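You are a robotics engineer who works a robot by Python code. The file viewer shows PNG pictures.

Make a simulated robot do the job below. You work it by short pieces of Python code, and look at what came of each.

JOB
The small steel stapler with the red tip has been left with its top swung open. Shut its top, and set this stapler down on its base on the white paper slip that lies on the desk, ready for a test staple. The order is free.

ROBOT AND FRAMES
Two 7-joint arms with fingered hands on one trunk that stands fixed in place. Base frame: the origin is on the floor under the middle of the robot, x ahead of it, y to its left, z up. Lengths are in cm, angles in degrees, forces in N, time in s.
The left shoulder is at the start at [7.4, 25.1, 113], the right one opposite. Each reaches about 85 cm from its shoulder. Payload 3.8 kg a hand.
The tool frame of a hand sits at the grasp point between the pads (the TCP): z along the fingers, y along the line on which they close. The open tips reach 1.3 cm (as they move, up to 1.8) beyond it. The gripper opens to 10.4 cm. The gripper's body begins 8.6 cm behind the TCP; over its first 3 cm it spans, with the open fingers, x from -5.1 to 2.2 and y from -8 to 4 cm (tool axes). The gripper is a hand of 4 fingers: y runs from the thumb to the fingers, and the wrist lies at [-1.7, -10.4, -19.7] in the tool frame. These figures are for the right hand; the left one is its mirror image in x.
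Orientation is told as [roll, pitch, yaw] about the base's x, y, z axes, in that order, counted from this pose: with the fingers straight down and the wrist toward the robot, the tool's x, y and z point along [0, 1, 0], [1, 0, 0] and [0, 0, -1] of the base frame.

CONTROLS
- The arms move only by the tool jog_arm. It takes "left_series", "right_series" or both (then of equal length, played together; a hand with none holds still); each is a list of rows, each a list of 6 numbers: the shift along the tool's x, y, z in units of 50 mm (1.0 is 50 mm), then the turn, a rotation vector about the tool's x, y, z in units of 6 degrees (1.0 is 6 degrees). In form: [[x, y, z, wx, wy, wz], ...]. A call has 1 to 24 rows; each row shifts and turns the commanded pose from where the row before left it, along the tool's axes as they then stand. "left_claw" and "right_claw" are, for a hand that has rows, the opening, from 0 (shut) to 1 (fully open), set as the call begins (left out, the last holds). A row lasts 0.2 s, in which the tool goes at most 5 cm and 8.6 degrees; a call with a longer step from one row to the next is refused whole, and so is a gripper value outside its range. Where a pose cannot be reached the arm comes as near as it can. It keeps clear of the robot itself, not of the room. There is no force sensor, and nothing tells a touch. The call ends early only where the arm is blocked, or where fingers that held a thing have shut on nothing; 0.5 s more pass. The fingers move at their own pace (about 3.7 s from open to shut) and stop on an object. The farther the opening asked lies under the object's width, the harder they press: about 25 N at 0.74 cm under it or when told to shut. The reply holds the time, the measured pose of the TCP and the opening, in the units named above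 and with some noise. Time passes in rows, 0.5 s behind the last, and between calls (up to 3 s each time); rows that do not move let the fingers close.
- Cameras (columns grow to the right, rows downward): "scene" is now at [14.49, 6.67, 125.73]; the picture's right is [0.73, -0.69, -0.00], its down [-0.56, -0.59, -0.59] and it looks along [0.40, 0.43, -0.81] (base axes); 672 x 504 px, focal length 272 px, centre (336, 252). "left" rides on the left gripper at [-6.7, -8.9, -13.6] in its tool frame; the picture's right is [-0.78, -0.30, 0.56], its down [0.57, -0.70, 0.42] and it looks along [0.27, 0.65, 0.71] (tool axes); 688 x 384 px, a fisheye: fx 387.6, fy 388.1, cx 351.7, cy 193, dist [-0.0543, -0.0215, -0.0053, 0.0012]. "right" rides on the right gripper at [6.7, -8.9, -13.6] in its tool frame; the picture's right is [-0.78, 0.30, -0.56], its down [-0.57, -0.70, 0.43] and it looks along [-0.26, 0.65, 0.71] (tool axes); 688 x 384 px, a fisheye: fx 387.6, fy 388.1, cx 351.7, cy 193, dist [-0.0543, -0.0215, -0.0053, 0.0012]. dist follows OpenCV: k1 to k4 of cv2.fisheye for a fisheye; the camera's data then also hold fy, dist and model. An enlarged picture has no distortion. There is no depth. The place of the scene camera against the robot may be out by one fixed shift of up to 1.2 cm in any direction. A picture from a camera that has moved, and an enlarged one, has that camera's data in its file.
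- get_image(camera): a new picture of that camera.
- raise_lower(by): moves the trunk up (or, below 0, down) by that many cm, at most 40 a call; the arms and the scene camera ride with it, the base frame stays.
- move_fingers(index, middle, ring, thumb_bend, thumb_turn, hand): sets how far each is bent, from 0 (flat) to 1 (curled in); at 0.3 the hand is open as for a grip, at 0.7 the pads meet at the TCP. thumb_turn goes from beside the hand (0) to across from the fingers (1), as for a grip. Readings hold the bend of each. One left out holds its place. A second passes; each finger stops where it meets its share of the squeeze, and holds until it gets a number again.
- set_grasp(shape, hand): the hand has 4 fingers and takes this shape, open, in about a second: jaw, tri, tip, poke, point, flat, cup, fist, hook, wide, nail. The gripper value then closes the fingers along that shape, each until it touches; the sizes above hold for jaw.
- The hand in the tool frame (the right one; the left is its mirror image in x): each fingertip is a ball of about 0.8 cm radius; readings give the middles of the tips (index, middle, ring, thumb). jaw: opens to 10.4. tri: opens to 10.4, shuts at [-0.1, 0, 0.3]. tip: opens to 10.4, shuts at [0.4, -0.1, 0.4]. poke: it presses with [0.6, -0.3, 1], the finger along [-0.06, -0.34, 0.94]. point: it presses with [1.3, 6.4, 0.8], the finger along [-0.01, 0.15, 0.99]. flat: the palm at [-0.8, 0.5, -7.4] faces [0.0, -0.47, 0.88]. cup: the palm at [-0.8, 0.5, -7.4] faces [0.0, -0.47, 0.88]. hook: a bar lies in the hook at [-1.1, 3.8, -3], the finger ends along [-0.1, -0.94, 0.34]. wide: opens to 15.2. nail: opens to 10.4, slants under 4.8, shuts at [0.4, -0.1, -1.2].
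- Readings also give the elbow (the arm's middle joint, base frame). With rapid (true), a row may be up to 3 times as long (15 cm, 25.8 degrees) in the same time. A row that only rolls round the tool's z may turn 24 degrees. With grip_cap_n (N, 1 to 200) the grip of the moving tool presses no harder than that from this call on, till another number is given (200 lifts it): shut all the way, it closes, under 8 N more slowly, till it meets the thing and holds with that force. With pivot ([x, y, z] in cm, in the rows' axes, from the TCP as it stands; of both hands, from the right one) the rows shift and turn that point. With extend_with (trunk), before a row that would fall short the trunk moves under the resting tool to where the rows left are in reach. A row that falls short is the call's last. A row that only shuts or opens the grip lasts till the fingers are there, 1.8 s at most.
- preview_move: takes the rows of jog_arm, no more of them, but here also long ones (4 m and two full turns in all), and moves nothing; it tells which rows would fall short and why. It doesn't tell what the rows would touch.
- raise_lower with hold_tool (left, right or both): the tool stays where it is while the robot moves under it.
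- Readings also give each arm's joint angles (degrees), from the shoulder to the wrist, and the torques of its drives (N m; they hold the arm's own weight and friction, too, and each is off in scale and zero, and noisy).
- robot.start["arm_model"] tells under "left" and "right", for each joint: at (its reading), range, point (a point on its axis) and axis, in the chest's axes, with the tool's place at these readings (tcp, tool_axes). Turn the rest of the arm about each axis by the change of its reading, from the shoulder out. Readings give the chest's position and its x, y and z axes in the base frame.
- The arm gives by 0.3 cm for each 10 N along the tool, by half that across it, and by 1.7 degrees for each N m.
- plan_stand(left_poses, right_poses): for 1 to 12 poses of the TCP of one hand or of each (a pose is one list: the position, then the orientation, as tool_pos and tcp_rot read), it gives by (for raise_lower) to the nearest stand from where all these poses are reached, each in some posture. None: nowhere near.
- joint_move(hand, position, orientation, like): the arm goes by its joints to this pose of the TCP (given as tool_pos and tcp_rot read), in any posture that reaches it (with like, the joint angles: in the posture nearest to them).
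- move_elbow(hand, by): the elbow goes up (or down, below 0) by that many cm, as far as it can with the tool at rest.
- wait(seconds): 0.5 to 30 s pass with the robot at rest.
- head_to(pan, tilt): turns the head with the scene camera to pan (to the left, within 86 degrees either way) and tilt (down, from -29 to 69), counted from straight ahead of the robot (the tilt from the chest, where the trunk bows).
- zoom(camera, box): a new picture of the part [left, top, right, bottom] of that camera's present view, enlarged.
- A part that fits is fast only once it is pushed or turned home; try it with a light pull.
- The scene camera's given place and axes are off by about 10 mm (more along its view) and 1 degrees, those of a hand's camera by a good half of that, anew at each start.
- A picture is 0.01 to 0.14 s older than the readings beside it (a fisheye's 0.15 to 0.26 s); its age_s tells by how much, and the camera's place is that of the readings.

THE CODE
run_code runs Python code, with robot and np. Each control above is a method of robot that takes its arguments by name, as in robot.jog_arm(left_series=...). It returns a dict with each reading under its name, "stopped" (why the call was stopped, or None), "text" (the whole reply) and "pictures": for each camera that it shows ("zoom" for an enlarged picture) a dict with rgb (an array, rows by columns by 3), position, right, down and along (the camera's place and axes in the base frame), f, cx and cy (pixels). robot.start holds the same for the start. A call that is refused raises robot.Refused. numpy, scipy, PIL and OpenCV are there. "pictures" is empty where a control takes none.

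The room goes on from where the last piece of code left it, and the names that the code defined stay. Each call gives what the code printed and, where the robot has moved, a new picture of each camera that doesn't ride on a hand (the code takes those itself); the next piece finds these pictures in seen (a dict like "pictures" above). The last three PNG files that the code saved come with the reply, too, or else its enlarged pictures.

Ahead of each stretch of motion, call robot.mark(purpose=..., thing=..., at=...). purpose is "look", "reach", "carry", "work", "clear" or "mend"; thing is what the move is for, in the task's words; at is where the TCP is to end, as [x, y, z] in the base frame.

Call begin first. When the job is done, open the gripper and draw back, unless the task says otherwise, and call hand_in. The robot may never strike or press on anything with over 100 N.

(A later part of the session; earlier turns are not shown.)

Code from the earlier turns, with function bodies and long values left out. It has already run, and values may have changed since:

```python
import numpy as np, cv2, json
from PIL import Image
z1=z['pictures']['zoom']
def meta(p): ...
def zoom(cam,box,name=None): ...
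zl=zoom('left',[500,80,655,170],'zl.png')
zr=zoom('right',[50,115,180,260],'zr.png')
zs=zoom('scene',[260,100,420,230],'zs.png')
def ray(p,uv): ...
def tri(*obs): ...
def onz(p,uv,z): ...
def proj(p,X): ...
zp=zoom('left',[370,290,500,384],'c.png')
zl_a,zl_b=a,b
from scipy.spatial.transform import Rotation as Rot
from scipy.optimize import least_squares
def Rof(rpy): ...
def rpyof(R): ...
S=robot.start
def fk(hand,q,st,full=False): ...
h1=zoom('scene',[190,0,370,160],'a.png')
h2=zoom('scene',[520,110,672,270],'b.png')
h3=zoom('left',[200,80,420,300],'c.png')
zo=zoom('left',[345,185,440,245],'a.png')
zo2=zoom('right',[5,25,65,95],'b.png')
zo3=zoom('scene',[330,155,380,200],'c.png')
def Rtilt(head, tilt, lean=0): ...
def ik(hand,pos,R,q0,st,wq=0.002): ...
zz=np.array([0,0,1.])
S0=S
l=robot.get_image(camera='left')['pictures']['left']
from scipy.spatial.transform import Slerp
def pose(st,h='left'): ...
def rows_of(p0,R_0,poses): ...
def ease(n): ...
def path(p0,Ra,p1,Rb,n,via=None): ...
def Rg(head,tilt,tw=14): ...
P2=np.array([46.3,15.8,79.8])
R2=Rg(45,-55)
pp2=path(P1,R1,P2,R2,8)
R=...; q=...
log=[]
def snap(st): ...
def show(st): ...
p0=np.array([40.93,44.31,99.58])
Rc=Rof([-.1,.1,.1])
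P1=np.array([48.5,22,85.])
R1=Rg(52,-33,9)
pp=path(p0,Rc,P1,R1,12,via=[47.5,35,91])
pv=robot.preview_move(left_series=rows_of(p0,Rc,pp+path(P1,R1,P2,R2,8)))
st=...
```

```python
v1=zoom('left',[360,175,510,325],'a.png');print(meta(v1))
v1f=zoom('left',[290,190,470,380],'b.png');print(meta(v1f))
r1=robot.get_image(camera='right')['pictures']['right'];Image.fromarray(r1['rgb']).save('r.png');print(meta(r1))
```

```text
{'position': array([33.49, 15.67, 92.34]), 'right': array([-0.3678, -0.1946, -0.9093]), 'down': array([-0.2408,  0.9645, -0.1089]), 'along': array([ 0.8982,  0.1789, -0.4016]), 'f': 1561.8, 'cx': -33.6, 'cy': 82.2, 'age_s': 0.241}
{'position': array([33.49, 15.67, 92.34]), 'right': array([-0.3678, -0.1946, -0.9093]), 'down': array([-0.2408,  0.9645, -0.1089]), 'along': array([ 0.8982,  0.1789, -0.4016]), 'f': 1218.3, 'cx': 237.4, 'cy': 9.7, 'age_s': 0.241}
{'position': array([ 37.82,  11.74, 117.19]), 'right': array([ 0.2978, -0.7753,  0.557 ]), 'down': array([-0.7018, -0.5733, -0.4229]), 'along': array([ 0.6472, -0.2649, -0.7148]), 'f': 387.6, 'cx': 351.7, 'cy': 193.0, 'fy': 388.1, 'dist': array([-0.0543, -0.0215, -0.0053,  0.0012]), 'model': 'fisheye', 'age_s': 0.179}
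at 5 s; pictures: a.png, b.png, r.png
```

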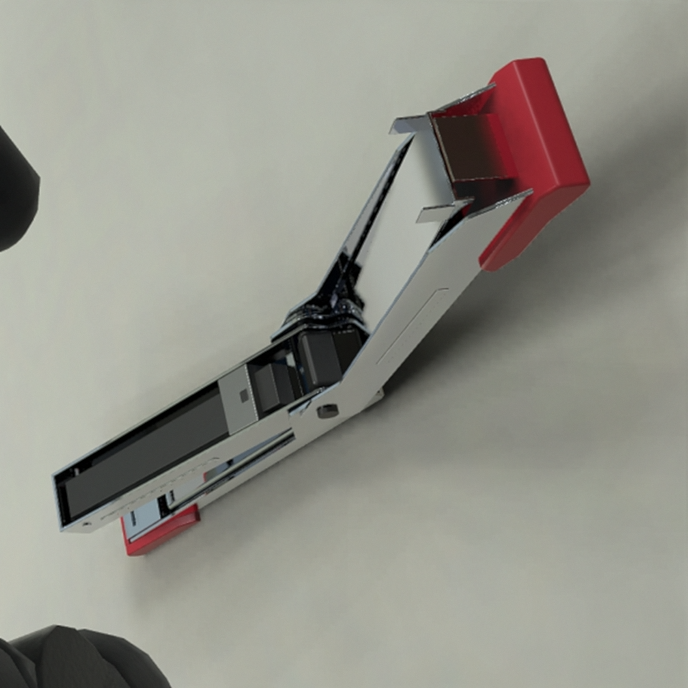

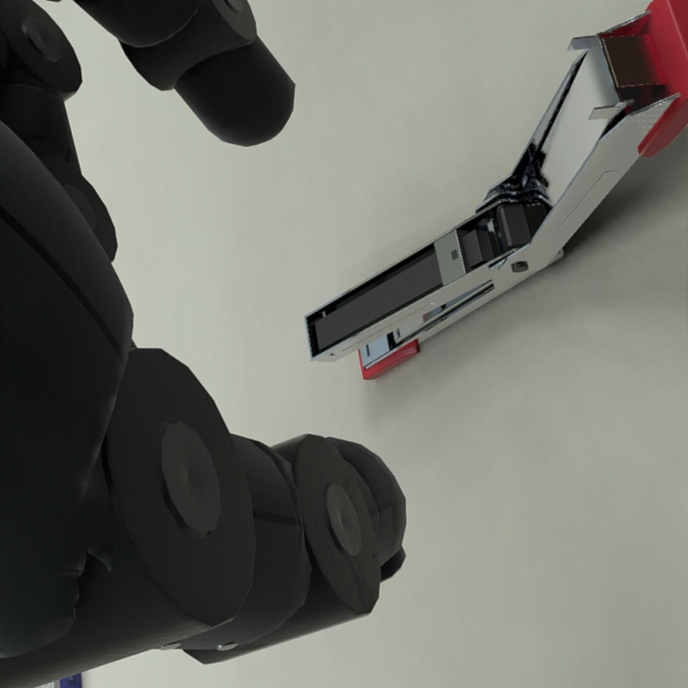

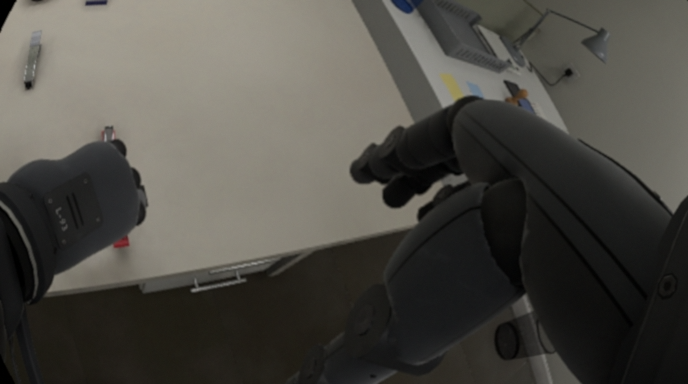

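```python
st1=st
OBS={
'hole':[('s',z1,(309,214)),('l',zl_a,(436,343)),('r',zr,(398,300)),('l',v1,(244,396))],
'magFL':[('s',z1,(275,85)),('l',zl_a,(53,361)),('r',zr,(355,137)),('l',v1,(61,530))],
'magFR':[('s',z1,(304,85)),('l',zl_a,(65,310)),('r',zr,(397,138)),('l',v1,(53,475))],
'hingeL':[('s',z1,(289,254)),('l',zl_a,(536,397)),('r',zr,(372,348)),('l',v1,(327,411))],
'capRearL':[('l',zl_b,(391,419)),('l',v1,(485,270))],
'wallTipL':[('l',zl_b,(537,378)),('l',v1,(532,190))],
'wallTipR':[('l',zl_b,(542,306)),('l',v1,(495,84))],
'capTipL':[('s',z1,(333,408)),('l',zl_b,(574,394)),('r',zr,(405,561)),('l',v1,(590,184))],
'capTipR':[('s',z1,(390,408)),('l',zl_b,(580,308)),('r',zr,(479,548)),('l',v1,(544,59))],
'capTipInL':[('l',zl_b,(562,384)),('l',v1,(560,187))],
'baseRearL':[('l',zl_a,(180,436)),('l',v1,(200,520))],
'baseFL':[('l',zl_a,(43,436)),('l',v1,(130,556))],
'baseEndL':[('l',zl_a,(575,417)),('l',v1,(383,396))],
'paperFR':[('s',zs,(217,370)),('l',zp,(146,250))],
'paperRR':[('s',zs,(199,467)),('l',zp,(514,417))],
'twinFL':[('l',zo,(78,333)),('r',zo2,(364,273)),('s',zo3,(295,95))],
'twinFR':[('l',zo,(108,240)),('r',zo2,(440,288)),('s',zo3,(368,95))],
'twinRL':[('l',zo,(204,357)),('r',zo2,(372,336)),('s',zo3,(297,182))],
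'twinHinge':[('l',zo,(505,427)),('s',zo3,(305,385))],
}
def tipw(st,h,i):
    p,R=pose(st,h);return p+R@np.array(st[h+'_fingertips'][i])
KN=[('l',v1f,(243,97),tipw(st1,'left',0),.15),('l',v1f,(343,503),tipw(st1,'left',3),.2),
('l',h3,(447,303),tipw(S0,'left',0),.2),('l',h3,(352,372),tipw(S0,'left',1),.2),
('s',h1,(316,443),tipw(S0,'left',3),.2),('s',h1,(500,376),tipw(S0,'left',0),.2),
('s',h2,(292,420),tipw(S0,'right',3),.2),('s',h2,(527,292),tipw(S0,'right',0),.2)]
def corr(p,e):
    M=np.array([p['right'],p['down'],p['along']]).T
    q=dict(p);q['position']=p['position']+M@e[:3];M2=M@Rot.from_rotvec(np.radians(e[3:6])).as_matrix()
    q['right'],q['down'],q['along']=M2.T;return q
def res(p,uv,X):
    d=(np.array(X)-p['position'])@p['along'];return (proj(p,X)-uv)*d/p['f']
FLAT=['baseRearL','baseFL','paperFR','paperRR']
def BA(verbose=True):
    names=list(OBS);X0=np.array([tri(*[(p,uv) for c,p,uv in OBS[n]])[0] for n in names])
    sig=np.r_[[.6,.6,1,.6,.6,.6],[.35,.35,.5,.35,.35,.35]*2];ix={'s':0,'l':6,'r':12}
    def f(x):
        E=x[:18];X=x[19:].reshape(-1,3);r=[E/sig]
        for n,Xi in zip(names,X):
            for c,p,uv in OBS[n]: r.append(res(corr(p,E[ix[c]:ix[c]+6]),uv,Xi)/(.08 if c=='s' else .05))
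            if n in FLAT: r.append([(Xi[2]-x[18])/.08])
        for c,p,uv,Xk,s in KN: r.append(res(corr(p,E[ix[c]:ix[c]+6]),uv,Xk)/s)
        return np.concatenate(r)
    s=least_squares(f,np.r_[np.zeros(18),74.5,X0.ravel()],loss='soft_l1')
    sd=np.sqrt(np.diag(np.linalg.inv(s.jac.T@s.jac)))
    E={c:s.x[i:i+6] for c,i in ix.items()};X=dict(zip(names,s.x[19:].reshape(-1,3)))
    if verbose:
        print('rms',np.sqrt(np.mean(s.fun**2)),'desk',s.x[18],sd[18]);[print(c,e.round(2),sd[ix[c]:ix[c]+6].round(2)) for c,e in E.items()]
        for i,n in enumerate(names): print(n,X[n].round(2),sd[19+3*i:22+3*i].round(2),[float(np.linalg.norm(res(corr(p,E[c]),uv,X[n])).round(2)) for c,p,uv in OBS[n]])
        print([res(corr(p,E[c]),uv,Xk).round(2) for c,p,uv,Xk,s_ in KN])
    return E,X,s.x[18]
E,X,zd=BA()
```

```text
rms 2.2488446099506327 desk 75.3062426699336 0.15744042328349417
s [-0.7   0.18  1.41  0.36 -0.13  0.01] [0.33 0.32 0.2  0.3  0.32 0.22]
l [-0.29 -0.33  0.51  0.15  0.31 -0.23] [0.14 0.12 0.19 0.25 0.29 0.19]
r [ 0.06  0.02  0.01  0.12 -0.03 -0.23] [0.2  0.25 0.27 0.3  0.27 0.25]
hole [55.17 24.46 76.57] [0.25 0.09 0.15] [0.01, 0.01, 0.01, 0.0]
magFL [58.95 29.04 77.21] [0.25 0.11 0.14] [0.05, 0.01, 0.0, 0.01]
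magFR [59.77 28.26 77.19] [0.26 0.11 0.13] [0.06, 0.02, 0.02, 0.02]
hingeL [53.52 23.98 76.12] [0.25 0.09 0.15] [0.01, 0.0, 0.02, 0.02]
capRearL [49.67 20.22 77.34] [0.25 0.09 0.18] [0.06, 0.04]
wallTipL [48.44 18.76 78.17] [0.24 0.09 0.18] [0.01, 0.01]
wallTipR [49.55 17.67 78.17] [0.25 0.09 0.18] [0.0, 0.0]
capTipL [47.97 18.48 77.8 ] [0.24 0.08 0.18] [0.03, 0.01, 0.01, 0.02]
capTipR [49.28 17.2  77.81] [0.25 0.08 0.18] [0.06, 0.03, 0.01, 0.06]
capTipInL [48.12 18.6  78.09] [0.24 0.09 0.19] [0.01, 0.01]
baseRearL [57.33 27.97 75.26] [0.27 0.1  0.15] [0.01, 0.02]
baseFL [59.03 29.68 75.36] [0.27 0.11 0.16] [0.03, 0.07]
baseEndL [53.26 23.55 75.31] [0.26 0.09 0.16] [0.0, 0.0]
paperFR [46.64 52.27 75.31] [0.21 0.13 0.17] [0.01, 0.0]
paperRR [40.02 46.25 75.3 ] [0.2  0.1  0.17] [0.05, 0.02]
twinFL [60.96 51.11 78.65] [0.28 0.18 0.22] [0.03, 0.01, 0.05]
twinFR [62.28 49.86 78.69] [0.28 0.17 0.21] [0.01, 0.01, 0.01]
twinRL [59.28 49.29 78.03] [0.27 0.16 0.21] [0.02, 0.02, 0.01]
twinHinge [55.89 45.54 76.1 ] [0.27 0.14 0.26] [0.01, 0.02]
[array([-0.02, -0.04]), array([-0.18,  0.02]), array([-0.09,  0.  ]), array([ 0.01, -0.03]), array([0.06, 0.14]), array([ 0.03, -0.04]), array([0.18, 0.29]), array([-4.91, -2.  ])]
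at 5 s; pictures: none, as the robot has not moved
```

```python
KN[-1]=('s',h2,(527,292),tipw(S0,'right',2),.2)
OBS['wallTopA']=[('l',zl_b,(418,374)),('l',v1,(462,220))]
E,X,zd=BA()
def frame(X,zd):
    a=(X['magFL']+X['magFR'])/2;b=(X['wallTipL']+X['wallTipR']+X['capTipL']+X['capTipR'])/4
    u=a-b;u[2]=0;u/=np.linalg.norm(u);w=np.array([-u[1],u[0],0])
    Hc=X['hingeL']-w*((X['hingeL']-a)@w)
    return Hc,u,w
H,u,w=frame(X,zd);print(H,np.degrees(np.arctan2(u[1],u[0])))
for n in X:
    d=X[n]-(X['twinHinge'] if n.startswith('twin') else H);print(n,np.round([d@u,d@w,d[2]],2),'r',round(np.hypot(d@u,d[2]),2),'ang',round(np.degrees(np.arctan2(d[2],d@u)),1))
# side view rectified on the left wall plane
def rect(p,c,Hc,u,w,woff,ur=(-10,10),zr_=(-2,6),s=50):
    q=corr(p,E[c]);U,Z=np.meshgrid(np.arange(ur[0],ur[1],1/s),np.arange(zr_[1],zr_[0],-1/s))
    P=Hc+U[...,None]*u+Z[...,None]*zz+woff*w-q['position']
    mx=q['cx']+q['f']*(P@q['right'])/(P@q['along']);my=q['cy']+q['f']*(P@q['down'])/(P@q['along'])
    im=cv2.remap(p['rgb'],mx.astype('f4'),my.astype('f4'),cv2.INTER_CUBIC)
    im[::s,::3]=(0,255,0);im[::3,::s]=(0,255,0);return im
Image.fromarray(np.vstack([rect(v1,'l',H,u,w,.85),rect(zl,'l',H,u,w,.85),rect(zo,'l',X['twinHinge'],u,w,0)])).save('a.png')
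```

```text
rms 0.4240148826821313 desk 75.35814532319434 0.1514732312931817
s [-0.74  0.4   1.18  0.55 -0.1   0.1 ] [0.32 0.27 0.19 0.27 0.3  0.22]
l [-0.26 -0.41  0.38  0.18  0.24 -0.08] [0.13 0.12 0.17 0.25 0.28 0.16]
r [ 0.23  0.1  -0.11  0.12 -0.06 -0.13] [0.21 0.24 0.27 0.29 0.27 0.23]
hole [55.16 24.4  76.59] [0.24 0.09 0.14] [0.02, 0.01, 0.01, 0.0]
magFL [58.95 28.98 77.26] [0.24 0.1  0.13] [0.05, 0.01, 0.0, 0.01]
magFR [59.78 28.2  77.23] [0.24 0.1  0.13] [0.05, 0.01, 0.02, 0.02]
hingeL [53.52 23.93 76.14] [0.24 0.09 0.15] [0.03, 0.0, 0.02, 0.01]
capRearL [49.65 20.16 77.34] [0.23 0.09 0.18] [0.05, 0.04]
wallTipL [48.42 18.69 78.17] [0.23 0.08 0.18] [0.01, 0.01]
wallTipR [49.53 17.6  78.16] [0.24 0.08 0.18] [0.0, 0.0]
capTipL [47.95 18.41 77.79] [0.23 0.08 0.17] [0.04, 0.01, 0.01, 0.02]
capTipR [49.27 17.12 77.79] [0.23 0.08 0.18] [0.05, 0.03, 0.01, 0.06]
capTipInL [48.1  18.53 78.08] [0.23 0.08 0.18] [0.01, 0.01]
baseRearL [57.33 27.92 75.3 ] [0.25 0.1  0.14] [0.01, 0.03]
baseFL [59.03 29.62 75.42] [0.26 0.1  0.15] [0.03, 0.07]
baseEndL [53.25 23.5  75.33] [0.24 0.09 0.16] [0.01, 0.01]
paperFR [46.68 52.29 75.37] [0.21 0.13 0.17] [0.04, 0.01]
paperRR [40.03 46.26 75.35] [0.2  0.1  0.17] [0.03, 0.01]
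twinFL [60.97 51.06 78.8 ] [0.27 0.17 0.21] [0.03, 0.01, 0.05]
twinFR [62.29 49.81 78.84] [0.27 0.16 0.2 ] [0.01, 0.01, 0.01]
twinRL [59.29 49.25 78.17] [0.26 0.16 0.2 ] [0.03, 0.02, 0.01]
twinHinge [55.91 45.5  76.21] [0.27 0.14 0.25] [0.01, 0.02]
wallTopA [49.85 19.52 77.82] [0.23 0.08 0.17] [0.0, 0.0]
[array([-0.02,  0.04]), array([-0.18,  0.04]), array([-0.09,  0.1 ]), array([0.03, 0.05]), array([0.11, 0.19]), array([0.01, 0.05]), array([0.01, 0.12]), array([0.36, 0.  ])]
[54.12610902 23.31881274 76.13849053] 45.15219203770404
hole [1.5  0.03 0.45] r 1.57 ang 16.8
magFL [7.42 0.57 1.12] r 7.5 ang 8.6
magFR [ 7.45 -0.57  1.1 ] r 7.53 ang 8.4
hingeL [0.   0.86 0.  ] r 0.0 ang 0.0
capRearL [-5.4   0.94  1.2 ] r 5.53 ang 167.5
wallTipL [-7.31  0.78  2.03] r 7.58 ang 164.5
wallTipR [-7.3  -0.78  2.02] r 7.57 ang 164.5
capTipL [-7.83  0.92  1.65] r 8.01 ang 168.1
capTipR [-7.82 -0.92  1.65] r 7.99 ang 168.1
capTipInL [-7.64  0.89  1.95] r 7.89 ang 165.7
baseRearL [ 5.52  0.97 -0.84] r 5.58 ang -8.6
baseFL [ 7.93  0.97 -0.72] r 7.96 ang -5.2
baseEndL [-0.49  0.74 -0.81] r 0.95 ang -121.0
paperFR [15.29 25.71 -0.77] r 15.31 ang -2.9
paperRR [ 6.32 26.17 -0.79] r 6.37 ang -7.1
twinFL [7.51 0.33 2.59] r 7.94 ang 19.1
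twinFR [ 7.55 -1.49  2.63] r 8.0 ang 19.2
twinRL [5.04 0.24 1.97] r 5.41 ang 21.3
twinHinge [0. 0. 0.] r 0.0 ang 0.0
wallTopA [-5.71  0.35  1.68] r 5.95 ang 163.6
at 5 s; pictures: a.png
```

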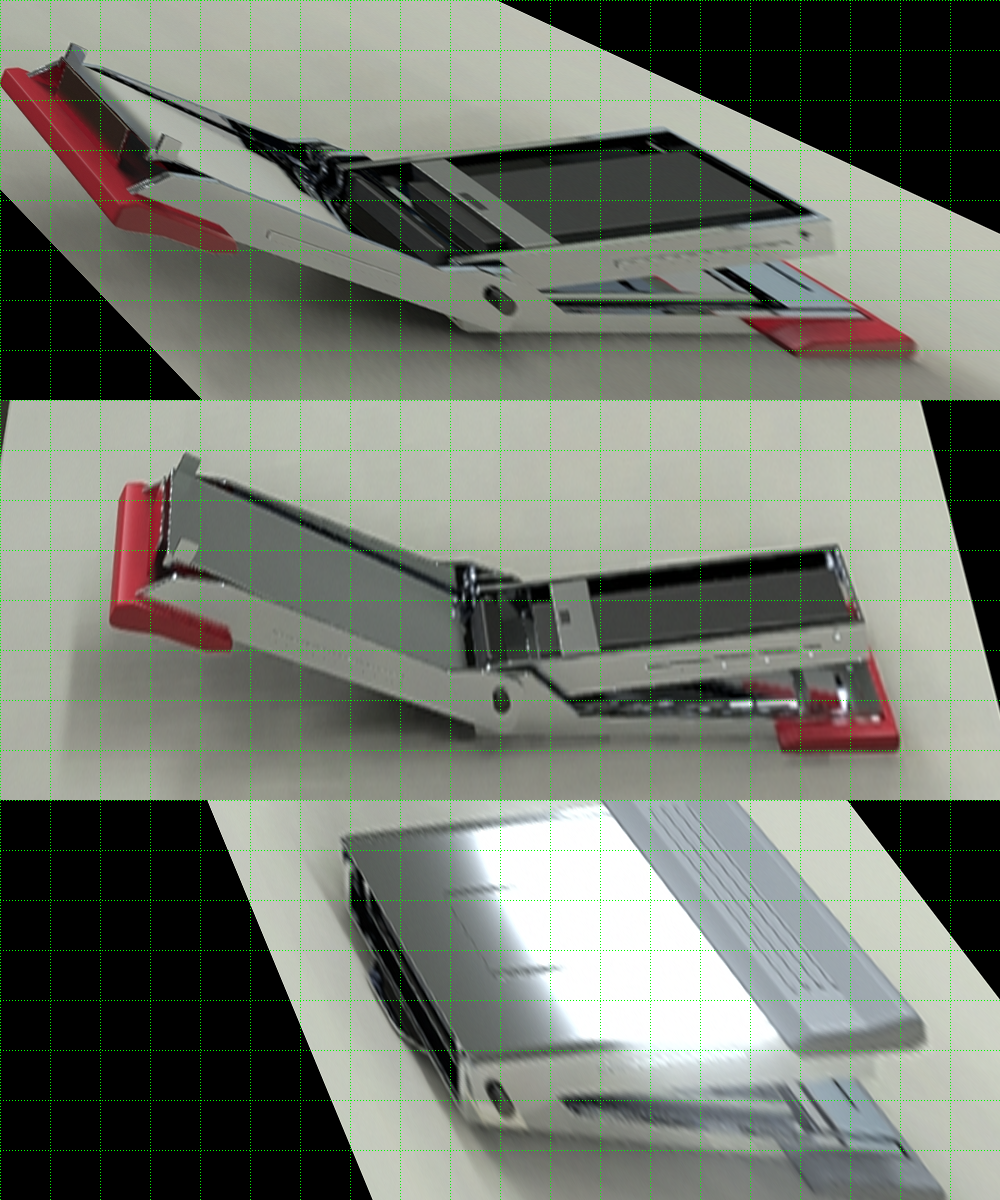

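```python
def gframe(ti,tt):
    ti=np.array(ti);tt=np.array(tt);y=(ti-tt)/np.linalg.norm(ti-tt);x=np.cross(y,[0,0,1.]);x/=np.linalg.norm(x)
    return (ti+tt)/2,np.array([x,y,np.cross(x,y)]).T
gm,gR=gframe([-.78,1.6,.46],[0,-1.77,.31])
head=np.degrees(np.arctan2(u[1],u[0]))
def tool_for(Pg,tilt,hd=None):
    R=Rtilt(head if hd is None else hd,tilt)@gR.T;return Pg-R@gm,R
def arc(th,r=6.64): return H+r*(np.cos(np.radians(th))*u+np.sin(np.radians(th))*zz)
T0=-70
Pg=arc(164.5);Ppre=Pg-3.0*u+1.3*zz
P2,R2=tool_for(Ppre,T0)
pp=path(P1,R1,P2,R2,8,via=[46.5,17,83])
sw=[tool_for(arc(164.5-a),min(T0+a,40)) for a in range(0,151,10)]
print(robot.preview_move(left_series=rows_of(P1,R1,pp+sw))['text'])
q=np.array(st['left_joint angles'])
for P,R in pp+sw:
    q,e=ik('left',P,R,q,st);_,_,J=fk('left',q,st,True)
    print(P.round(1),q.round(0),round(e,2),'elbow',J[3].round(0),'wrist',J[5].round(0),'cam',(P+R@np.array([-6.7,-8.9,-13.6])).round(1))
for s_,c in log:
    p,R=pose(s_);M=np.array([c['right'],c['down'],c['along']]).T
    print((R.T@(c['position']-p)).round(2),(R.T@M).T.round(4).tolist())
```

```text
every row is in reach
left fingertips at the last pose, as now bent (base frame): [[61.0, 25.8, 77.9], [61.0, 31.5, 80.8], [61.8, 33.3, 80.3], [56.2, 29.9, 78.1]]
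[48.2 21.3 84.7] [ 35.  41. -48. 136.   1. -91.  17.] 0.0 elbow [21. 45. 91.] wrist [ 33.  19. 101.] cam [33.1 14.9 91. ]
[47.8 20.3 84.2] [ 34.  39. -53. 136.  -7. -91.  16.] 0.0 elbow [20. 44. 90.] wrist [31. 17. 99.] cam [32.4 13.7 89.3]
[47.5 19.1 83.5] [ 33.  38. -58. 135. -17. -91.  16.] 0.0 elbow [20. 43. 89.] wrist [30. 16. 97.] cam [31.6 12.6 87.1]
[47.2 18.1 82.7] [ 32.  36. -63. 133. -27. -89.  16.] 0.0 elbow [20. 42. 88.] wrist [29. 14. 94.] cam [31.  11.6 84.5]
[47.1 17.4 81.8] [ 31.  35. -68. 130. -36. -88.  16.] 0.0 elbow [19. 41. 88.] wrist [28. 13. 92.] cam [30.7 11.1 81.9]
[47.1 16.9 80.9] [ 30.  34. -71. 126. -44. -86.  17.] 0.0 elbow [19. 41. 87.] wrist [27. 12. 89.] cam [30.7 10.9 79.4]
[47.2 16.6 80.2] [ 30.  34. -74. 123. -49. -85.  19.] 0.0 elbow [19. 41. 87.] wrist [27. 12. 87.] cam [30.8 10.9 77.4]
[47.3 16.5 79.7] [ 30.  33. -75. 121. -53. -84.  19.] 0.0 elbow [19. 40. 87.] wrist [26. 12. 86.] cam [31.  11.1 76.2]
[49.4 18.6 78.4] [ 31.  36. -74. 117. -51. -80.  23.] 0.0 elbow [19. 42. 88.] wrist [28. 14. 84.] cam [33.1 13.2 74.9]
[49.8 19.  79.5] [ 33.  39. -69. 123. -37. -80.  22.] 0.0 elbow [19. 43. 89.] wrist [30. 15. 88.] cam [33.2 13.3 78.8]
[50.3 19.5 80.5] [ 35.  41. -64. 127. -23. -79.  23.] 0.0 elbow [20. 44. 90.] wrist [32. 17. 92.] cam [33.7 13.8 82.5]
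[50.9 20.1 81.4] [ 37.  44. -59. 129.  -7. -77.  23.] 0.0 elbow [21. 46. 92.] wrist [34. 19. 96.] cam [34.8 14.9 86.1]
[51.6 20.8 82.1] [ 40.  47. -53. 128.   9. -74.  24.] 0.0 elbow [21. 47. 94.] wrist [36. 22. 98.] cam [36.2 16.3 89.4]
[52.3 21.6 82.7] [ 42.  50. -49. 125.  25. -70.  22.] 0.0 elbow [22. 48. 95.] wrist [ 39.  24. 100.] cam [38.  18.1 92.2]
[53.2 22.4 83. ] [ 44.  51. -45. 119.  40. -66.  19.] 0.0 elbow [22. 49. 97.] wrist [ 42.  28. 102.] cam [40.1 20.3 94.6]
[54.  23.2 83.1] [ 46.  52. -42. 111.  55. -64.  13.] 0.0 elbow [22. 49. 97.] wrist [ 45.  31. 102.] cam [42.5 22.7 96.4]
[54.9 24.1 83.1] [ 47.  50. -39. 102.  69. -64.   6.] 0.0 elbow [23. 49. 97.] wrist [ 49.  34. 102.] cam [45.1 25.2 97.6]
[55.7 25.  82.8] [ 48.  47. -37.  91.  80. -67.  -1.] 0.0 elbow [24. 48. 97.] wrist [ 52.  37. 101.] cam [47.8 27.9 98.2]
[56.5 25.7 82.3] [ 50.  44. -35.  79.  89. -72.  -8.] 0.0 elbow [26. 46. 96.] wrist [55. 40. 99.] cam [50.5 30.7 98. ]
[57.2 26.5 81.6] [ 53.  39. -34.  65.  95. -79. -14.] 0.0 elbow [28. 44. 96.] wrist [57. 43. 97.] cam [53.1 33.3 97.2]
[57.8 27.1 80.8] [ 55.  38. -34.  60.  95. -79. -16.] 0.0 elbow [28. 44. 97.] wrist [58. 43. 96.] cam [53.8 34.  96.5]
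[58.4 27.6 79.9] [ 56.  37. -34.  56.  95. -79. -19.] 0.0 elbow [29. 43. 97.] wrist [59. 44. 95.] cam [54.3 34.5 95.6]
[58.8 28.  78.9] [ 56.  36. -34.  52.  95. -80. -22.] 0.0 elbow [29. 42. 97.] wrist [59. 44. 94.] cam [54.7 34.9 94.6]
[59.  28.3 77.8] [ 57.  34. -35.  49.  94. -79. -25.] 0.0 elbow [30. 42. 97.] wrist [59. 45. 93.] cam [55.  35.2 93.5]
[ -6.69  -9.04 -13.69] [[-0.775, -0.2963, 0.5583], [0.5737, -0.7004, 0.4247], [0.2652, 0.6494, 0.7127]]
[ -6.75  -8.92 -13.55] [[-0.7753, -0.2969, 0.5574], [0.5735, -0.7006, 0.4246], [0.2645, 0.6489, 0.7134]]
[ -6.57  -8.99 -13.73] [[-0.7772, -0.2984, 0.554], [0.5728, -0.7001, 0.4263], [0.2606, 0.6487, 0.7151]]
at 5 s; pictures: scene
```

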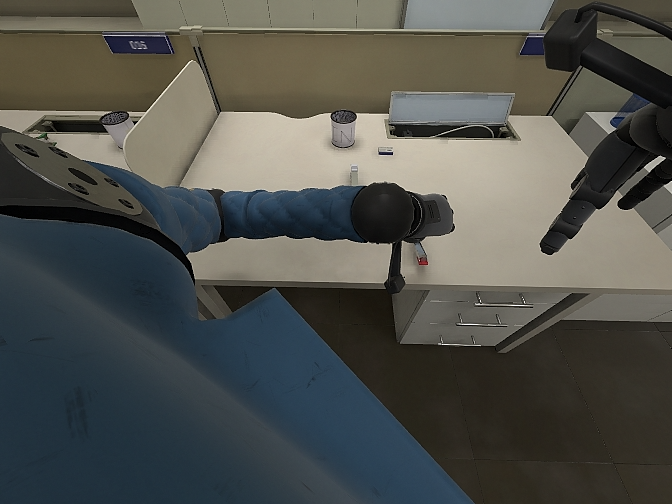

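```python
T0=-64
P2,R2=tool_for(Ppre,T0)
pp=path(P1,R1,P2,R2,8,via=[46.5,17,83])
st=robot.jog_arm(left_series=rows_of(P1,R1,pp),left_claw=0.31);show(st);print(P2,rpyof(R2));cmd=(P2,R2);st2=st
c2=snap(st);Image.fromarray(c2['rgb']).save('l.png')
def boxat(c,cam,Xp,hw):
    x,y=proj(corr(c,E[cam]),Xp);return [int(x-hw),int(y-hw),int(x+hw),int(y+hw)]
v2=zoom('left',[310,180,480,350],'a.png');print(meta(v2))
r2=zoom('right',[60,180,180,300],'b.png')
```

```text
stopped None
clock 6.5
left_tool_pos [47.19, 16.68, 79.72]
left_tcp_rot [63.6, -12.7, -41.4]
left_gripper_width 3.28
left_bend [0.58, 0.93, 0.95, 0.57, 1.0]
left_fingertips [[-0.93, 2.24, 0.35], [1.12, -0.34, -4.53], [2.94, -0.66, -5.4], [-0.01, -2.51, 0.23]]
left_joint angles [29.6, 34.4, -72.9, 124.6, -46.8, -84.6, 18.9]
left_joint torques [7.55, 1.21, 4.0, 6.44, -0.67, 0.17, 0.05]
left_elbow [18.61, 40.94, 86.85]
chest position [5.76, 0.02, 113.31]
[47.36230326 16.54989911 79.74019914] [ 63.31523922 -12.77800849 -41.26674833]
{'position': array([30.5 , 10.99, 77.92]), 'right': array([ 0.0403,  0.1707, -0.9845]), 'down': array([-0.1471,  0.9756,  0.1632]), 'along': array([0.9883, 0.1382, 0.0644]), 'f': 1403.7, 'cx': 163.5, 'cy': 48.8, 'age_s': 0.24}
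at 7 s; pictures: scene, l.png, a.png, b.png
```

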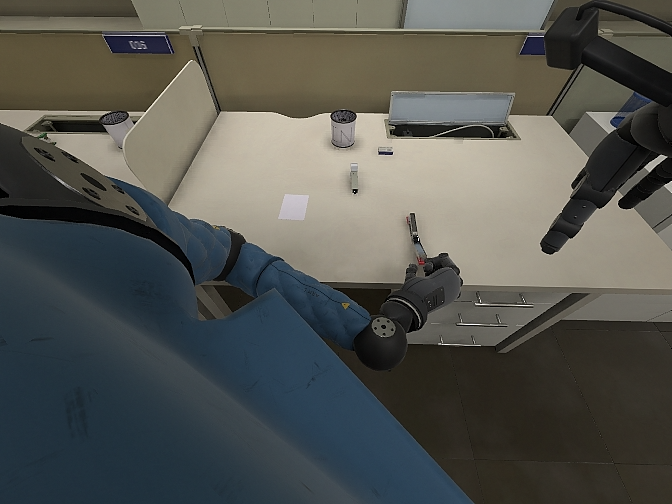

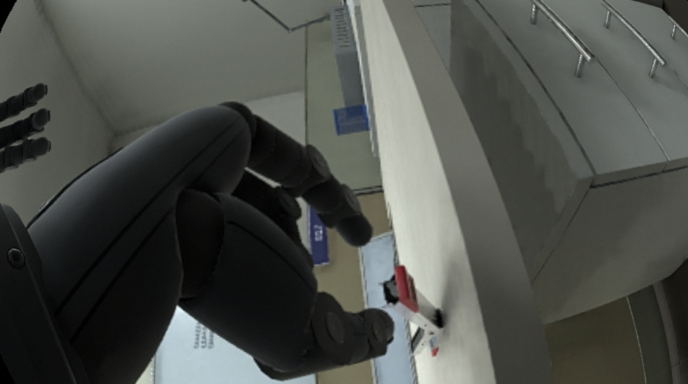

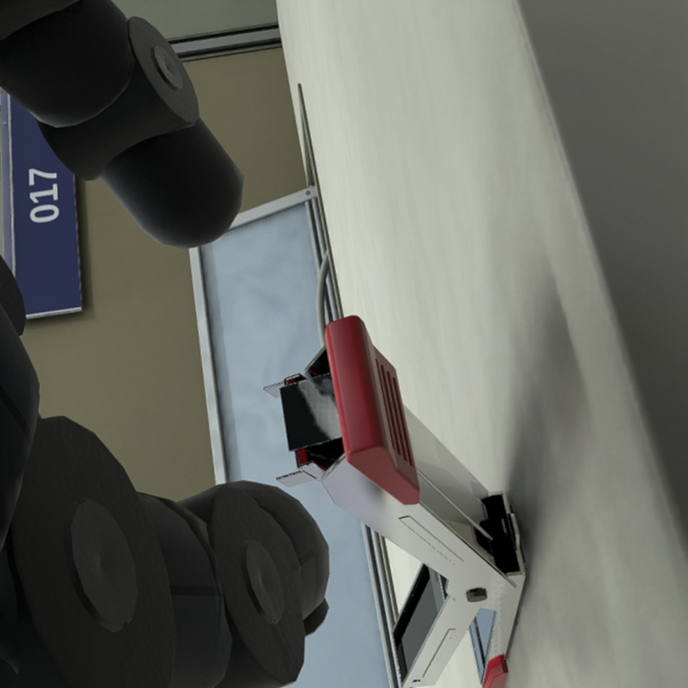

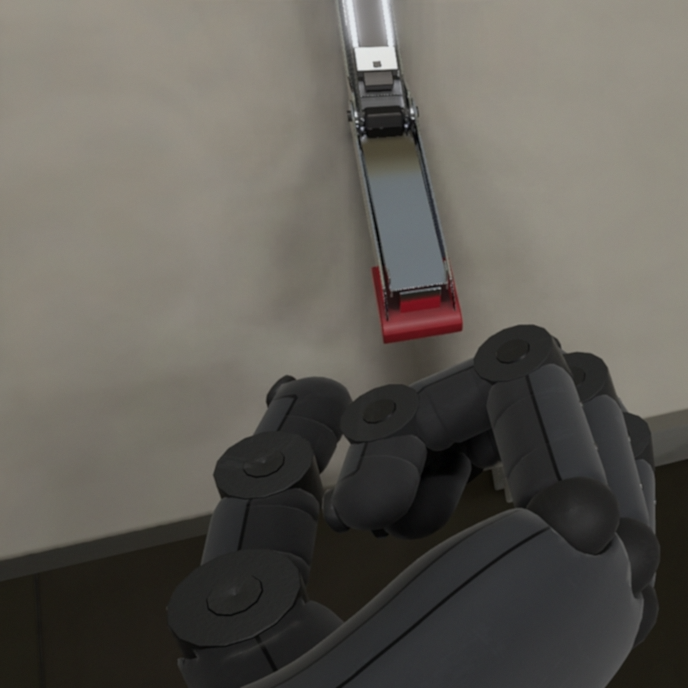

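```python
def mount():
    ts=[];Rs=[]
    for s_,c in log:
        p,R=pose(s_);M=np.array([c['right'],c['down'],c['along']]).T
        ts.append(R.T@(c['position']-p));Rs.append(R.T@M)
    t=np.clip(np.mean(ts,0),np.array([-6.7,-8.9,-13.6])-.04,np.array([-6.7,-8.9,-13.6])+.04)
    return t,Rot.from_matrix(Rs).mean().as_matrix()
def toolpose(c):
    t,Rm=mount();M=np.array([c['right'],c['down'],c['along']]).T
    R=Rot.from_matrix(M@Rm.T).as_matrix();return c['position']-R@t,R
for s_,c in log: 
    p,R=toolpose(c);print(p.round(2),rpyof(R).round(2),s_['left_tool_pos'])
def tipc(c,ft):
    p,R=toolpose(c);return p+R@np.array(ft)
for n,uv in {'hingeL':(477,594),'capTipL':(383,447),'capTipR':(358,317),'capTipInL':(349,458),'wallTipL':(343,455),'baseEndL':(524,572),'magFR':(393,631),'magFL':(402,683),'capRearL':(417,504)}.items(): OBS[n].append(('l',v2,uv))
for n,uv in {'hole':(377,64),'hingeL':(349,116),'capTipL':(384,343),'capTipR':(463,330)}.items(): OBS[n].append(('r',r2,uv))
OBS.pop('wallTopA');FLAT.append('baseEndL')
KN[0]=('l',v1f,(243,97),tipc(v1f,[-.92,2.97,.46]),.1);KN[1]=('l',v1f,(343,503),tipc(v1f,[0,-3.21,.28]),.15)
KN+= [('l',v2,(184,188),tipc(v2,[-.88,2.26,.42]),.08),('l',v2,(262,550),tipc(v2,[0,-2.51,.27]),.15),('r',r2,(314,412),tipc(v2,[0,-2.51,.27]),.1)]
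E,X,zd=BA()
H,u,w=frame(X,zd);head=np.degrees(np.arctan2(u[1],u[0]));print(H,head)
def loc(P): d=np.array(P)-H;return np.round([d@u,d@w,d[2]],2)
for n in ['capRearL','capTipL','capTipR','wallTipL']: print(n,loc(X[n]))
print('tips',loc(KN[-3][3]),loc(KN[-2][3]))
im=rect(v2,'l',H,u,w,.9,ur=(-9,2),zr_=(-1,4),s=80);Image.fromarray(np.vstack([im,rect(v1,'l',H,u,w,.9,ur=(-9,2),zr_=(-1,4),s=80)])).save('a.png')
```

```text
[40.91 44.31 99.55] [-0.01  0.04  0.13] [40.99, 44.31, 99.48]
[40.91 44.25 99.59] [-0.06  0.09  0.11] [40.88, 44.32, 99.67]
[48.3  22.04 85.24] [ 32.61  -4.93 -30.24] [48.35, 22.02, 85.17]
[47.09 16.61 79.81] [ 63.66 -12.71 -41.35] [47.19, 16.68, 79.72]
rms 1.025477955487657 desk 75.16342881716773 0.089563488533095
s [-0.79  0.69  1.27  0.95  0.05 -0.14] [0.33 0.26 0.17 0.24 0.29 0.2 ]
l [-0.14 -0.27  0.44  0.45 -0.4  -0.24] [0.09 0.1  0.12 0.25 0.17 0.14]
r [ 0.17 -0.2  -0.07  0.27  0.13 -0.12] [0.2  0.26 0.27 0.34 0.29 0.24]
hole [55.64 24.58 76.43] [0.09 0.06 0.09] [0.03, 0.02, 0.06, 0.03, 0.23]
magFL [59.4  29.18 77.24] [0.1  0.07 0.09] [0.12, 0.06, 0.01, 0.0, 0.17]
magFR [60.24 28.4  77.22] [0.1  0.07 0.09] [0.12, 0.06, 0.01, 0.01, 0.12]
hingeL [54.01 24.1  75.92] [0.08 0.06 0.07] [0.03, 0.01, 0.1, 0.04, 0.03, 0.22]
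capRearL [50.12 20.3  76.98] [0.09 0.06 0.09] [0.02, 0.12, 0.08]
wallTipL [48.85 18.84 77.89] [0.08 0.06 0.07] [0.02, 0.03, 0.06]
wallTipR [50.   17.72 77.9 ] [0.1  0.06 0.1 ] [0.01, 0.01]
capTipL [48.39 18.56 77.47] [0.08 0.05 0.09] [0.06, 0.05, 0.09, 0.02, 0.16, 0.16]
capTipR [49.72 17.26 77.47] [0.09 0.05 0.09] [0.09, 0.07, 0.1, 0.0, 0.15, 0.17]
capTipInL [48.52 18.69 77.82] [0.09 0.06 0.08] [0.04, 0.02, 0.1]
baseRearL [57.84 28.14 75.15] [0.11 0.07 0.09] [0.02, 0.02]
baseFL [59.56 29.86 75.24] [0.12 0.07 0.12] [0.04, 0.14]
baseEndL [53.76 23.67 75.11] [0.09 0.06 0.07] [0.01, 0.02, 0.03]
paperFR [47.02 52.62 75.17] [0.14 0.1  0.12] [0.03, 0.01]
paperRR [40.33 46.5  75.15] [0.12 0.08 0.11] [0.04, 0.01]
twinFL [61.5  51.49 78.64] [0.2  0.13 0.19] [0.04, 0.01, 0.06]
twinFR [62.83 50.22 78.69] [0.2  0.12 0.18] [0.01, 0.01, 0.02]
twinRL [59.79 49.64 78.02] [0.18 0.11 0.18] [0.01, 0.01, 0.01]
twinHinge [56.36 45.83 76.05] [0.19 0.11 0.23] [0.01, 0.01]
[array([0.04, 0.  ]), array([-0.19,  0.07]), array([0.02, 0.05]), array([0.14, 0.01]), array([0.12, 0.18]), array([0.03, 0.14]), array([0.02, 0.11]), array([0.32, 0.06]), array([0.01, 0.03]), array([-0.19,  0.13]), array([-0.34,  0.07])]
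[54.60167694 23.51277707 75.91699513] 45.31407368462448
capRearL [-5.43  0.93  1.07]
capTipL [-7.89  0.93  1.55]
capTipR [-7.88 -0.93  1.56]
wallTipL [-7.37  0.8   1.98]
tips [-10.06  -1.93   3.44] [-10.09   2.92   3.22]
at 7 s; pictures: a.png
```

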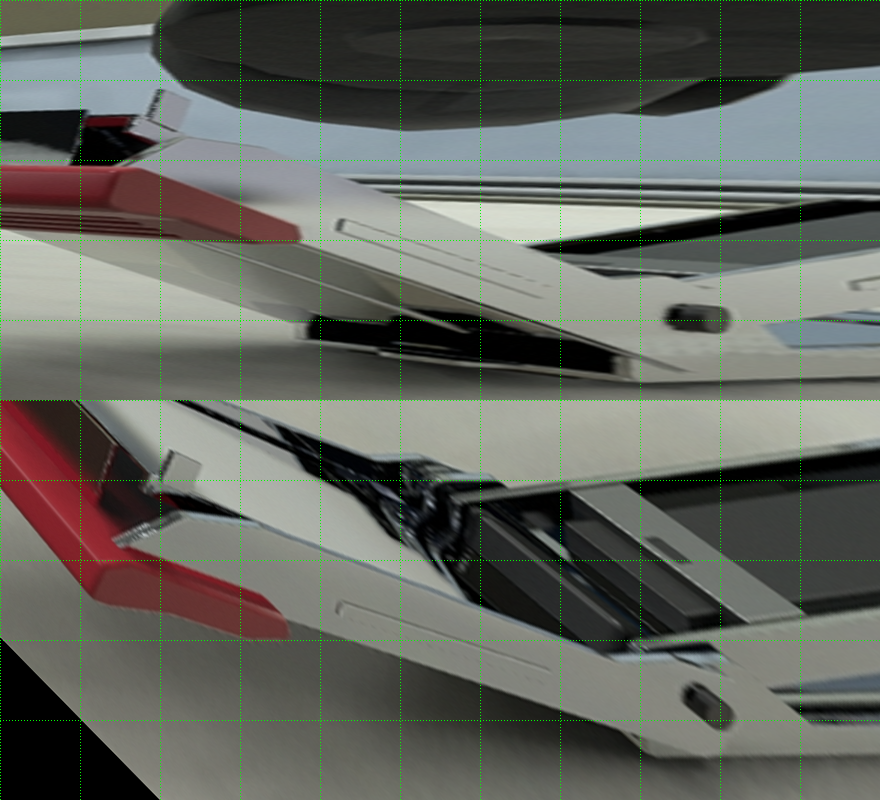

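```python
print(meta(zr));print(meta(r2))
s2=zoom('scene',[385,225,465,305],'b.png');print(meta(s2))
def key(p): return tuple(np.round(p['position'],2))
def BA2(verbose=True):
    names=list(OBS);X0=np.array([tri(*[(p,uv) for c,p,uv in OBS[n]])[0] for n in names])
    keys=sorted({key(p) for n in names for c,p,uv in OBS[n]}|{key(k[1]) for k in KN2})
    sig=np.r_[[.6,.6,1,.6,.6,.6],[.35,.35,.5,.35,.35,.35]*2];ix={'s':0,'l':6,'r':12};nk=len(keys);o=19+6*nk
    def cam(x,c,p): 
        i=19+6*keys.index(key(p));return corr(corr(p,x[i:i+6]),x[ix[c]:ix[c]+6])
    def tipx(x,ref,ft):
        if ref is None: return ft
        i=19+6*keys.index(key(ref));q=corr(ref,x[i:i+6]);M=np.array([q['right'],q['down'],q['along']]).T
        return q['position']+M@MR.T@(np.array(ft)-Mt)
    Mt,MR=mount()
    def f(x):
        X=x[o:].reshape(-1,3);r=[x[:18]/sig,x[19:o]/np.tile([.1,.1,.1,.12,.12,.12],nk)]
        for n,Xi in zip(names,X):
            for c,p,uv in OBS[n]: r.append(res(cam(x,c,p),uv,Xi)/(.06 if c=='s' else .03))
            if n in FLAT: r.append([(Xi[2]-x[18])/.08])
        for c,p,uv,ref,ft,s in KN2: r.append(res(cam(x,c,p),uv,tipx(x,ref,ft))/s)
        return np.concatenate(r)
    s=least_squares(f,np.r_[np.zeros(18),75,np.zeros(6*nk),X0.ravel()],max_nfev=12)
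    x=s.x;E={c:x[i:i+6] for c,i in ix.items()};X=dict(zip(names,x[o:].reshape(-1,3)));V={k:x[19+6*i:25+6*i] for i,k in enumerate(keys)}
    if verbose:
        print('rms',np.sqrt(np.mean(s.fun**2)),'desk',x[18]);[print(c,e.round(2)) for c,e in E.items()];[print(np.array(k),e.round(2)) for k,e in V.items()]
        for n in names: print(n,X[n].round(2),[float(np.linalg.norm(res(cam(x,c,p),uv,X[n])).round(2)) for c,p,uv in OBS[n]])
        print([res(cam(x,c,p),uv,tipx(x,ref,ft)).round(2) for c,p,uv,ref,ft,s_ in KN2])
    return E,X,x[18],V
KN2=[('l',v1f,(243,97),v1,[-.92,2.97,.46],.07),('l',v1f,(343,503),v1,[0,-3.21,.28],.15),
('l',h3,(447,303),zl,[-1.14,5.9,.3],.1),('l',h3,(352,372),zl,[1.08,6,.39],.1),
('s',h1,(316,443),zl,[-.03,-6.03,.1],.12),('s',h1,(500,376),zl,[-1.14,5.9,.3],.1),
('s',h2,(292,420),None,tipw(S0,'right',3),.2),('s',h2,(527,292),None,tipw(S0,'right',2),.25),
('l',v2,(184,188),v2,[-.88,2.26,.42],.07),('l',v2,(262,550),v2,[0,-2.51,.27],.15),('r',r2,(314,412),v2,[0,-2.51,.27],.08)]
E,X,zd,V=BA2()
H,u,w=frame(X,zd);head=np.degrees(np.arctan2(u[1],u[0]));print(H,head)
cv=corr(v2,V[key(v2)]);print(toolpose(cv)[0],P2,'tips',loc(tipc(cv,[-.88,2.26,.42])),loc(tipc(cv,[0,-2.51,.27])))
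for n in ['capRearL','capTipL','capTipR','wallTipL']: print(n,loc(X[n]))
```

```text
{'position': array([ 37.83,  11.78, 117.22]), 'right': array([ 0.2972, -0.7758,  0.5566]), 'down': array([-0.7014, -0.5729, -0.4241]), 'along': array([ 0.6479, -0.2643, -0.7144]), 'f': 1115.9, 'cx': 1224.3, 'cy': 367.3, 'age_s': 0.182}
{'position': array([ 37.7 ,  11.66, 117.06]), 'right': array([ 0.2977, -0.7734,  0.5597]), 'down': array([-0.7013, -0.5749, -0.4216]), 'along': array([ 0.6478, -0.2669, -0.7136]), 'f': 1193.8, 'cx': 1262.3, 'cy': 139.3, 'age_s': 0.178}
{'position': array([ 14.52,   6.55, 125.71]), 'right': array([ 0.7264, -0.6873, -0.002 ]), 'down': array([-0.5576, -0.5876, -0.5863]), 'along': array([ 0.4018,  0.427 , -0.8101]), 'f': 1716.0, 'cx': -224.7, 'cy': 170.1, 'age_s': 0.097}
rms 0.6749643410859016 desk 75.12713574130015
s [-0.76  0.59  1.09  0.77 -0.13  0.17]
l [-0.41 -0.35  0.37  0.14  0.44  0.03]
r [ 0.32 -0.01 -0.19  0.25 -0.12 -0.  ]
[ 14.49   6.67 125.73] [-0.02  0.02  0.01  0.03 -0.01  0.01]
[30.5  10.99 77.92] [-0.14 -0.1   0.01 -0.15  0.22 -0.13]
[ 31.99  37.63 113.2 ] [-0.1  -0.02  0.12  0.09 -0.21  0.07]
[33.49 15.67 92.34] [ 0.09  0.   -0.07  0.11 -0.01  0.07]
[ 37.7   11.66 117.06] [-0.   -0.07 -0.03  0.07 -0.02  0.05]
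[ 37.83  11.78 117.22] [ 0.03  0.07  0.02 -0.04  0.   -0.05]
hole [55.4  24.56 76.35] [0.02, 0.0, 0.01, 0.01, 0.01]
magFL [59.19 29.15 77.12] [0.07, 0.03, 0.0, 0.03, 0.06]
magFR [60.   28.37 77.1 ] [0.06, 0.02, 0.04, 0.04, 0.04]
hingeL [53.74 24.09 75.88] [0.02, 0.01, 0.02, 0.0, 0.02, 0.01]
capRearL [49.88 20.28 77.  ] [0.05, 0.07, 0.03]
wallTipL [48.6  18.8  77.91] [0.02, 0.01, 0.02]
wallTipR [49.74 17.69 77.87] [0.01, 0.01]
capTipL [48.15 18.53 77.46] [0.06, 0.04, 0.01, 0.02, 0.04, 0.01]
capTipR [49.47 17.22 77.45] [0.08, 0.06, 0.01, 0.01, 0.06, 0.01]
capTipInL [48.26 18.66 77.85] [0.02, 0.04, 0.02]
baseRearL [57.58 28.11 75.06] [0.01, 0.02]
baseFL [59.26 29.83 75.24] [0.03, 0.04]
baseEndL [53.48 23.65 75.07] [0.01, 0.02, 0.02]
paperFR [46.93 52.69 75.16] [0.07, 0.02]
paperRR [40.21 46.63 75.11] [0.02, 0.01]
twinFL [61.16 51.32 78.81] [0.02, 0.01, 0.06]
twinFR [62.49 50.06 78.85] [0.01, 0.01, 0.01]
twinRL [59.48 49.51 78.17] [0.03, 0.03, 0.02]
twinHinge [56.15 45.79 76.09] [0.01, 0.03]
[array([ 0.04, -0.02]), array([-0.13,  0.01]), array([-0.05,  0.05]), array([ 0.11, -0.02]), array([0.13, 0.12]), array([-0.  , -0.05]), array([0.01, 0.02]), array([ 0.32, -0.09]), array([0.02, 0.  ]), array([-0.13,  0.08]), array([-0.07,  0.02])]
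[54.35726347 23.47514658 75.88370433] 45.26903889168229
[47.09163842 16.55225102 79.86895409] [47.36230326 16.54989911 79.74019914] tips [-9.9  -2.13  3.53] [-9.94  2.72  3.32]
capRearL [-5.42  0.93  1.11]
capTipL [-7.89  0.93  1.57]
capTipR [-7.88 -0.93  1.57]
wallTipL [-7.37  0.8   2.03]
at 7 s; pictures: b.png
```

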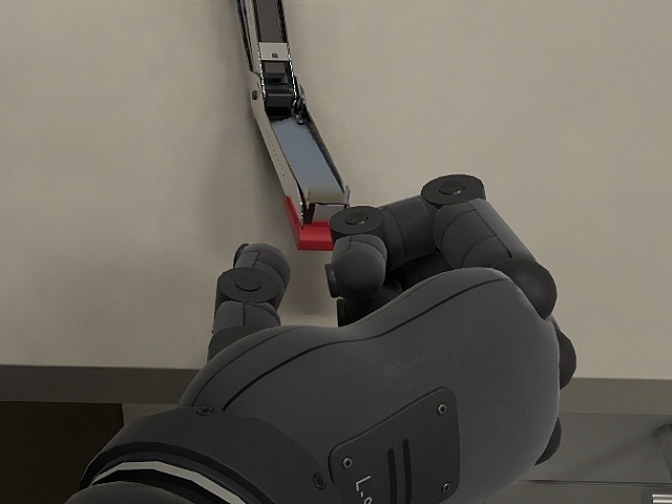

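```python
d=3.27*u-0.27*w-1.70*zz
P3=P2+d;R3=R2
robot.mark(purpose='reach',thing="the stapler's open top",at=[float(x) for x in P3])
st=robot.jog_arm(left_series=rows_of(P2,R2,path(P2,R2,P3,R3,5)));show(st);cmd=(P3,R3);st3=st
c3=snap(st);print(toolpose(c3)[0]-toolpose(c2)[0],d)
v3=zoom('left',[300,200,460,360],'a.png')
r3=zoom('right',[60,180,180,300],'b.png');s3=zoom('scene',[385,215,465,295],'c.png')
```

```text
stopped None
clock 7.9
left_tool_pos [49.77, 18.7, 78.12]
left_tcp_rot [63.5, -12.6, -41.5]
left_gripper_width 3.26
left_bend [0.58, 0.93, 0.95, 0.57, 1.0]
left_fingertips [[-0.93, 2.24, 0.35], [1.12, -0.34, -4.53], [2.94, -0.66, -5.4], [-0.01, -2.51, 0.23]]
left_joint angles [30.4, 36.9, -70.9, 120.0, -44.7, -78.9, 22.8]
left_joint torques [8.55, 1.72, 4.43, 6.07, -0.68, 0.07, 0.14]
left_elbow [18.41, 42.21, 87.49]
chest position [5.77, 0.03, 113.31]
[ 2.66409478  2.06311466 -1.81390309] [ 2.49316954  2.13305078 -1.7       ]
at 8 s; pictures: scene, a.png, b.png, c.png
```

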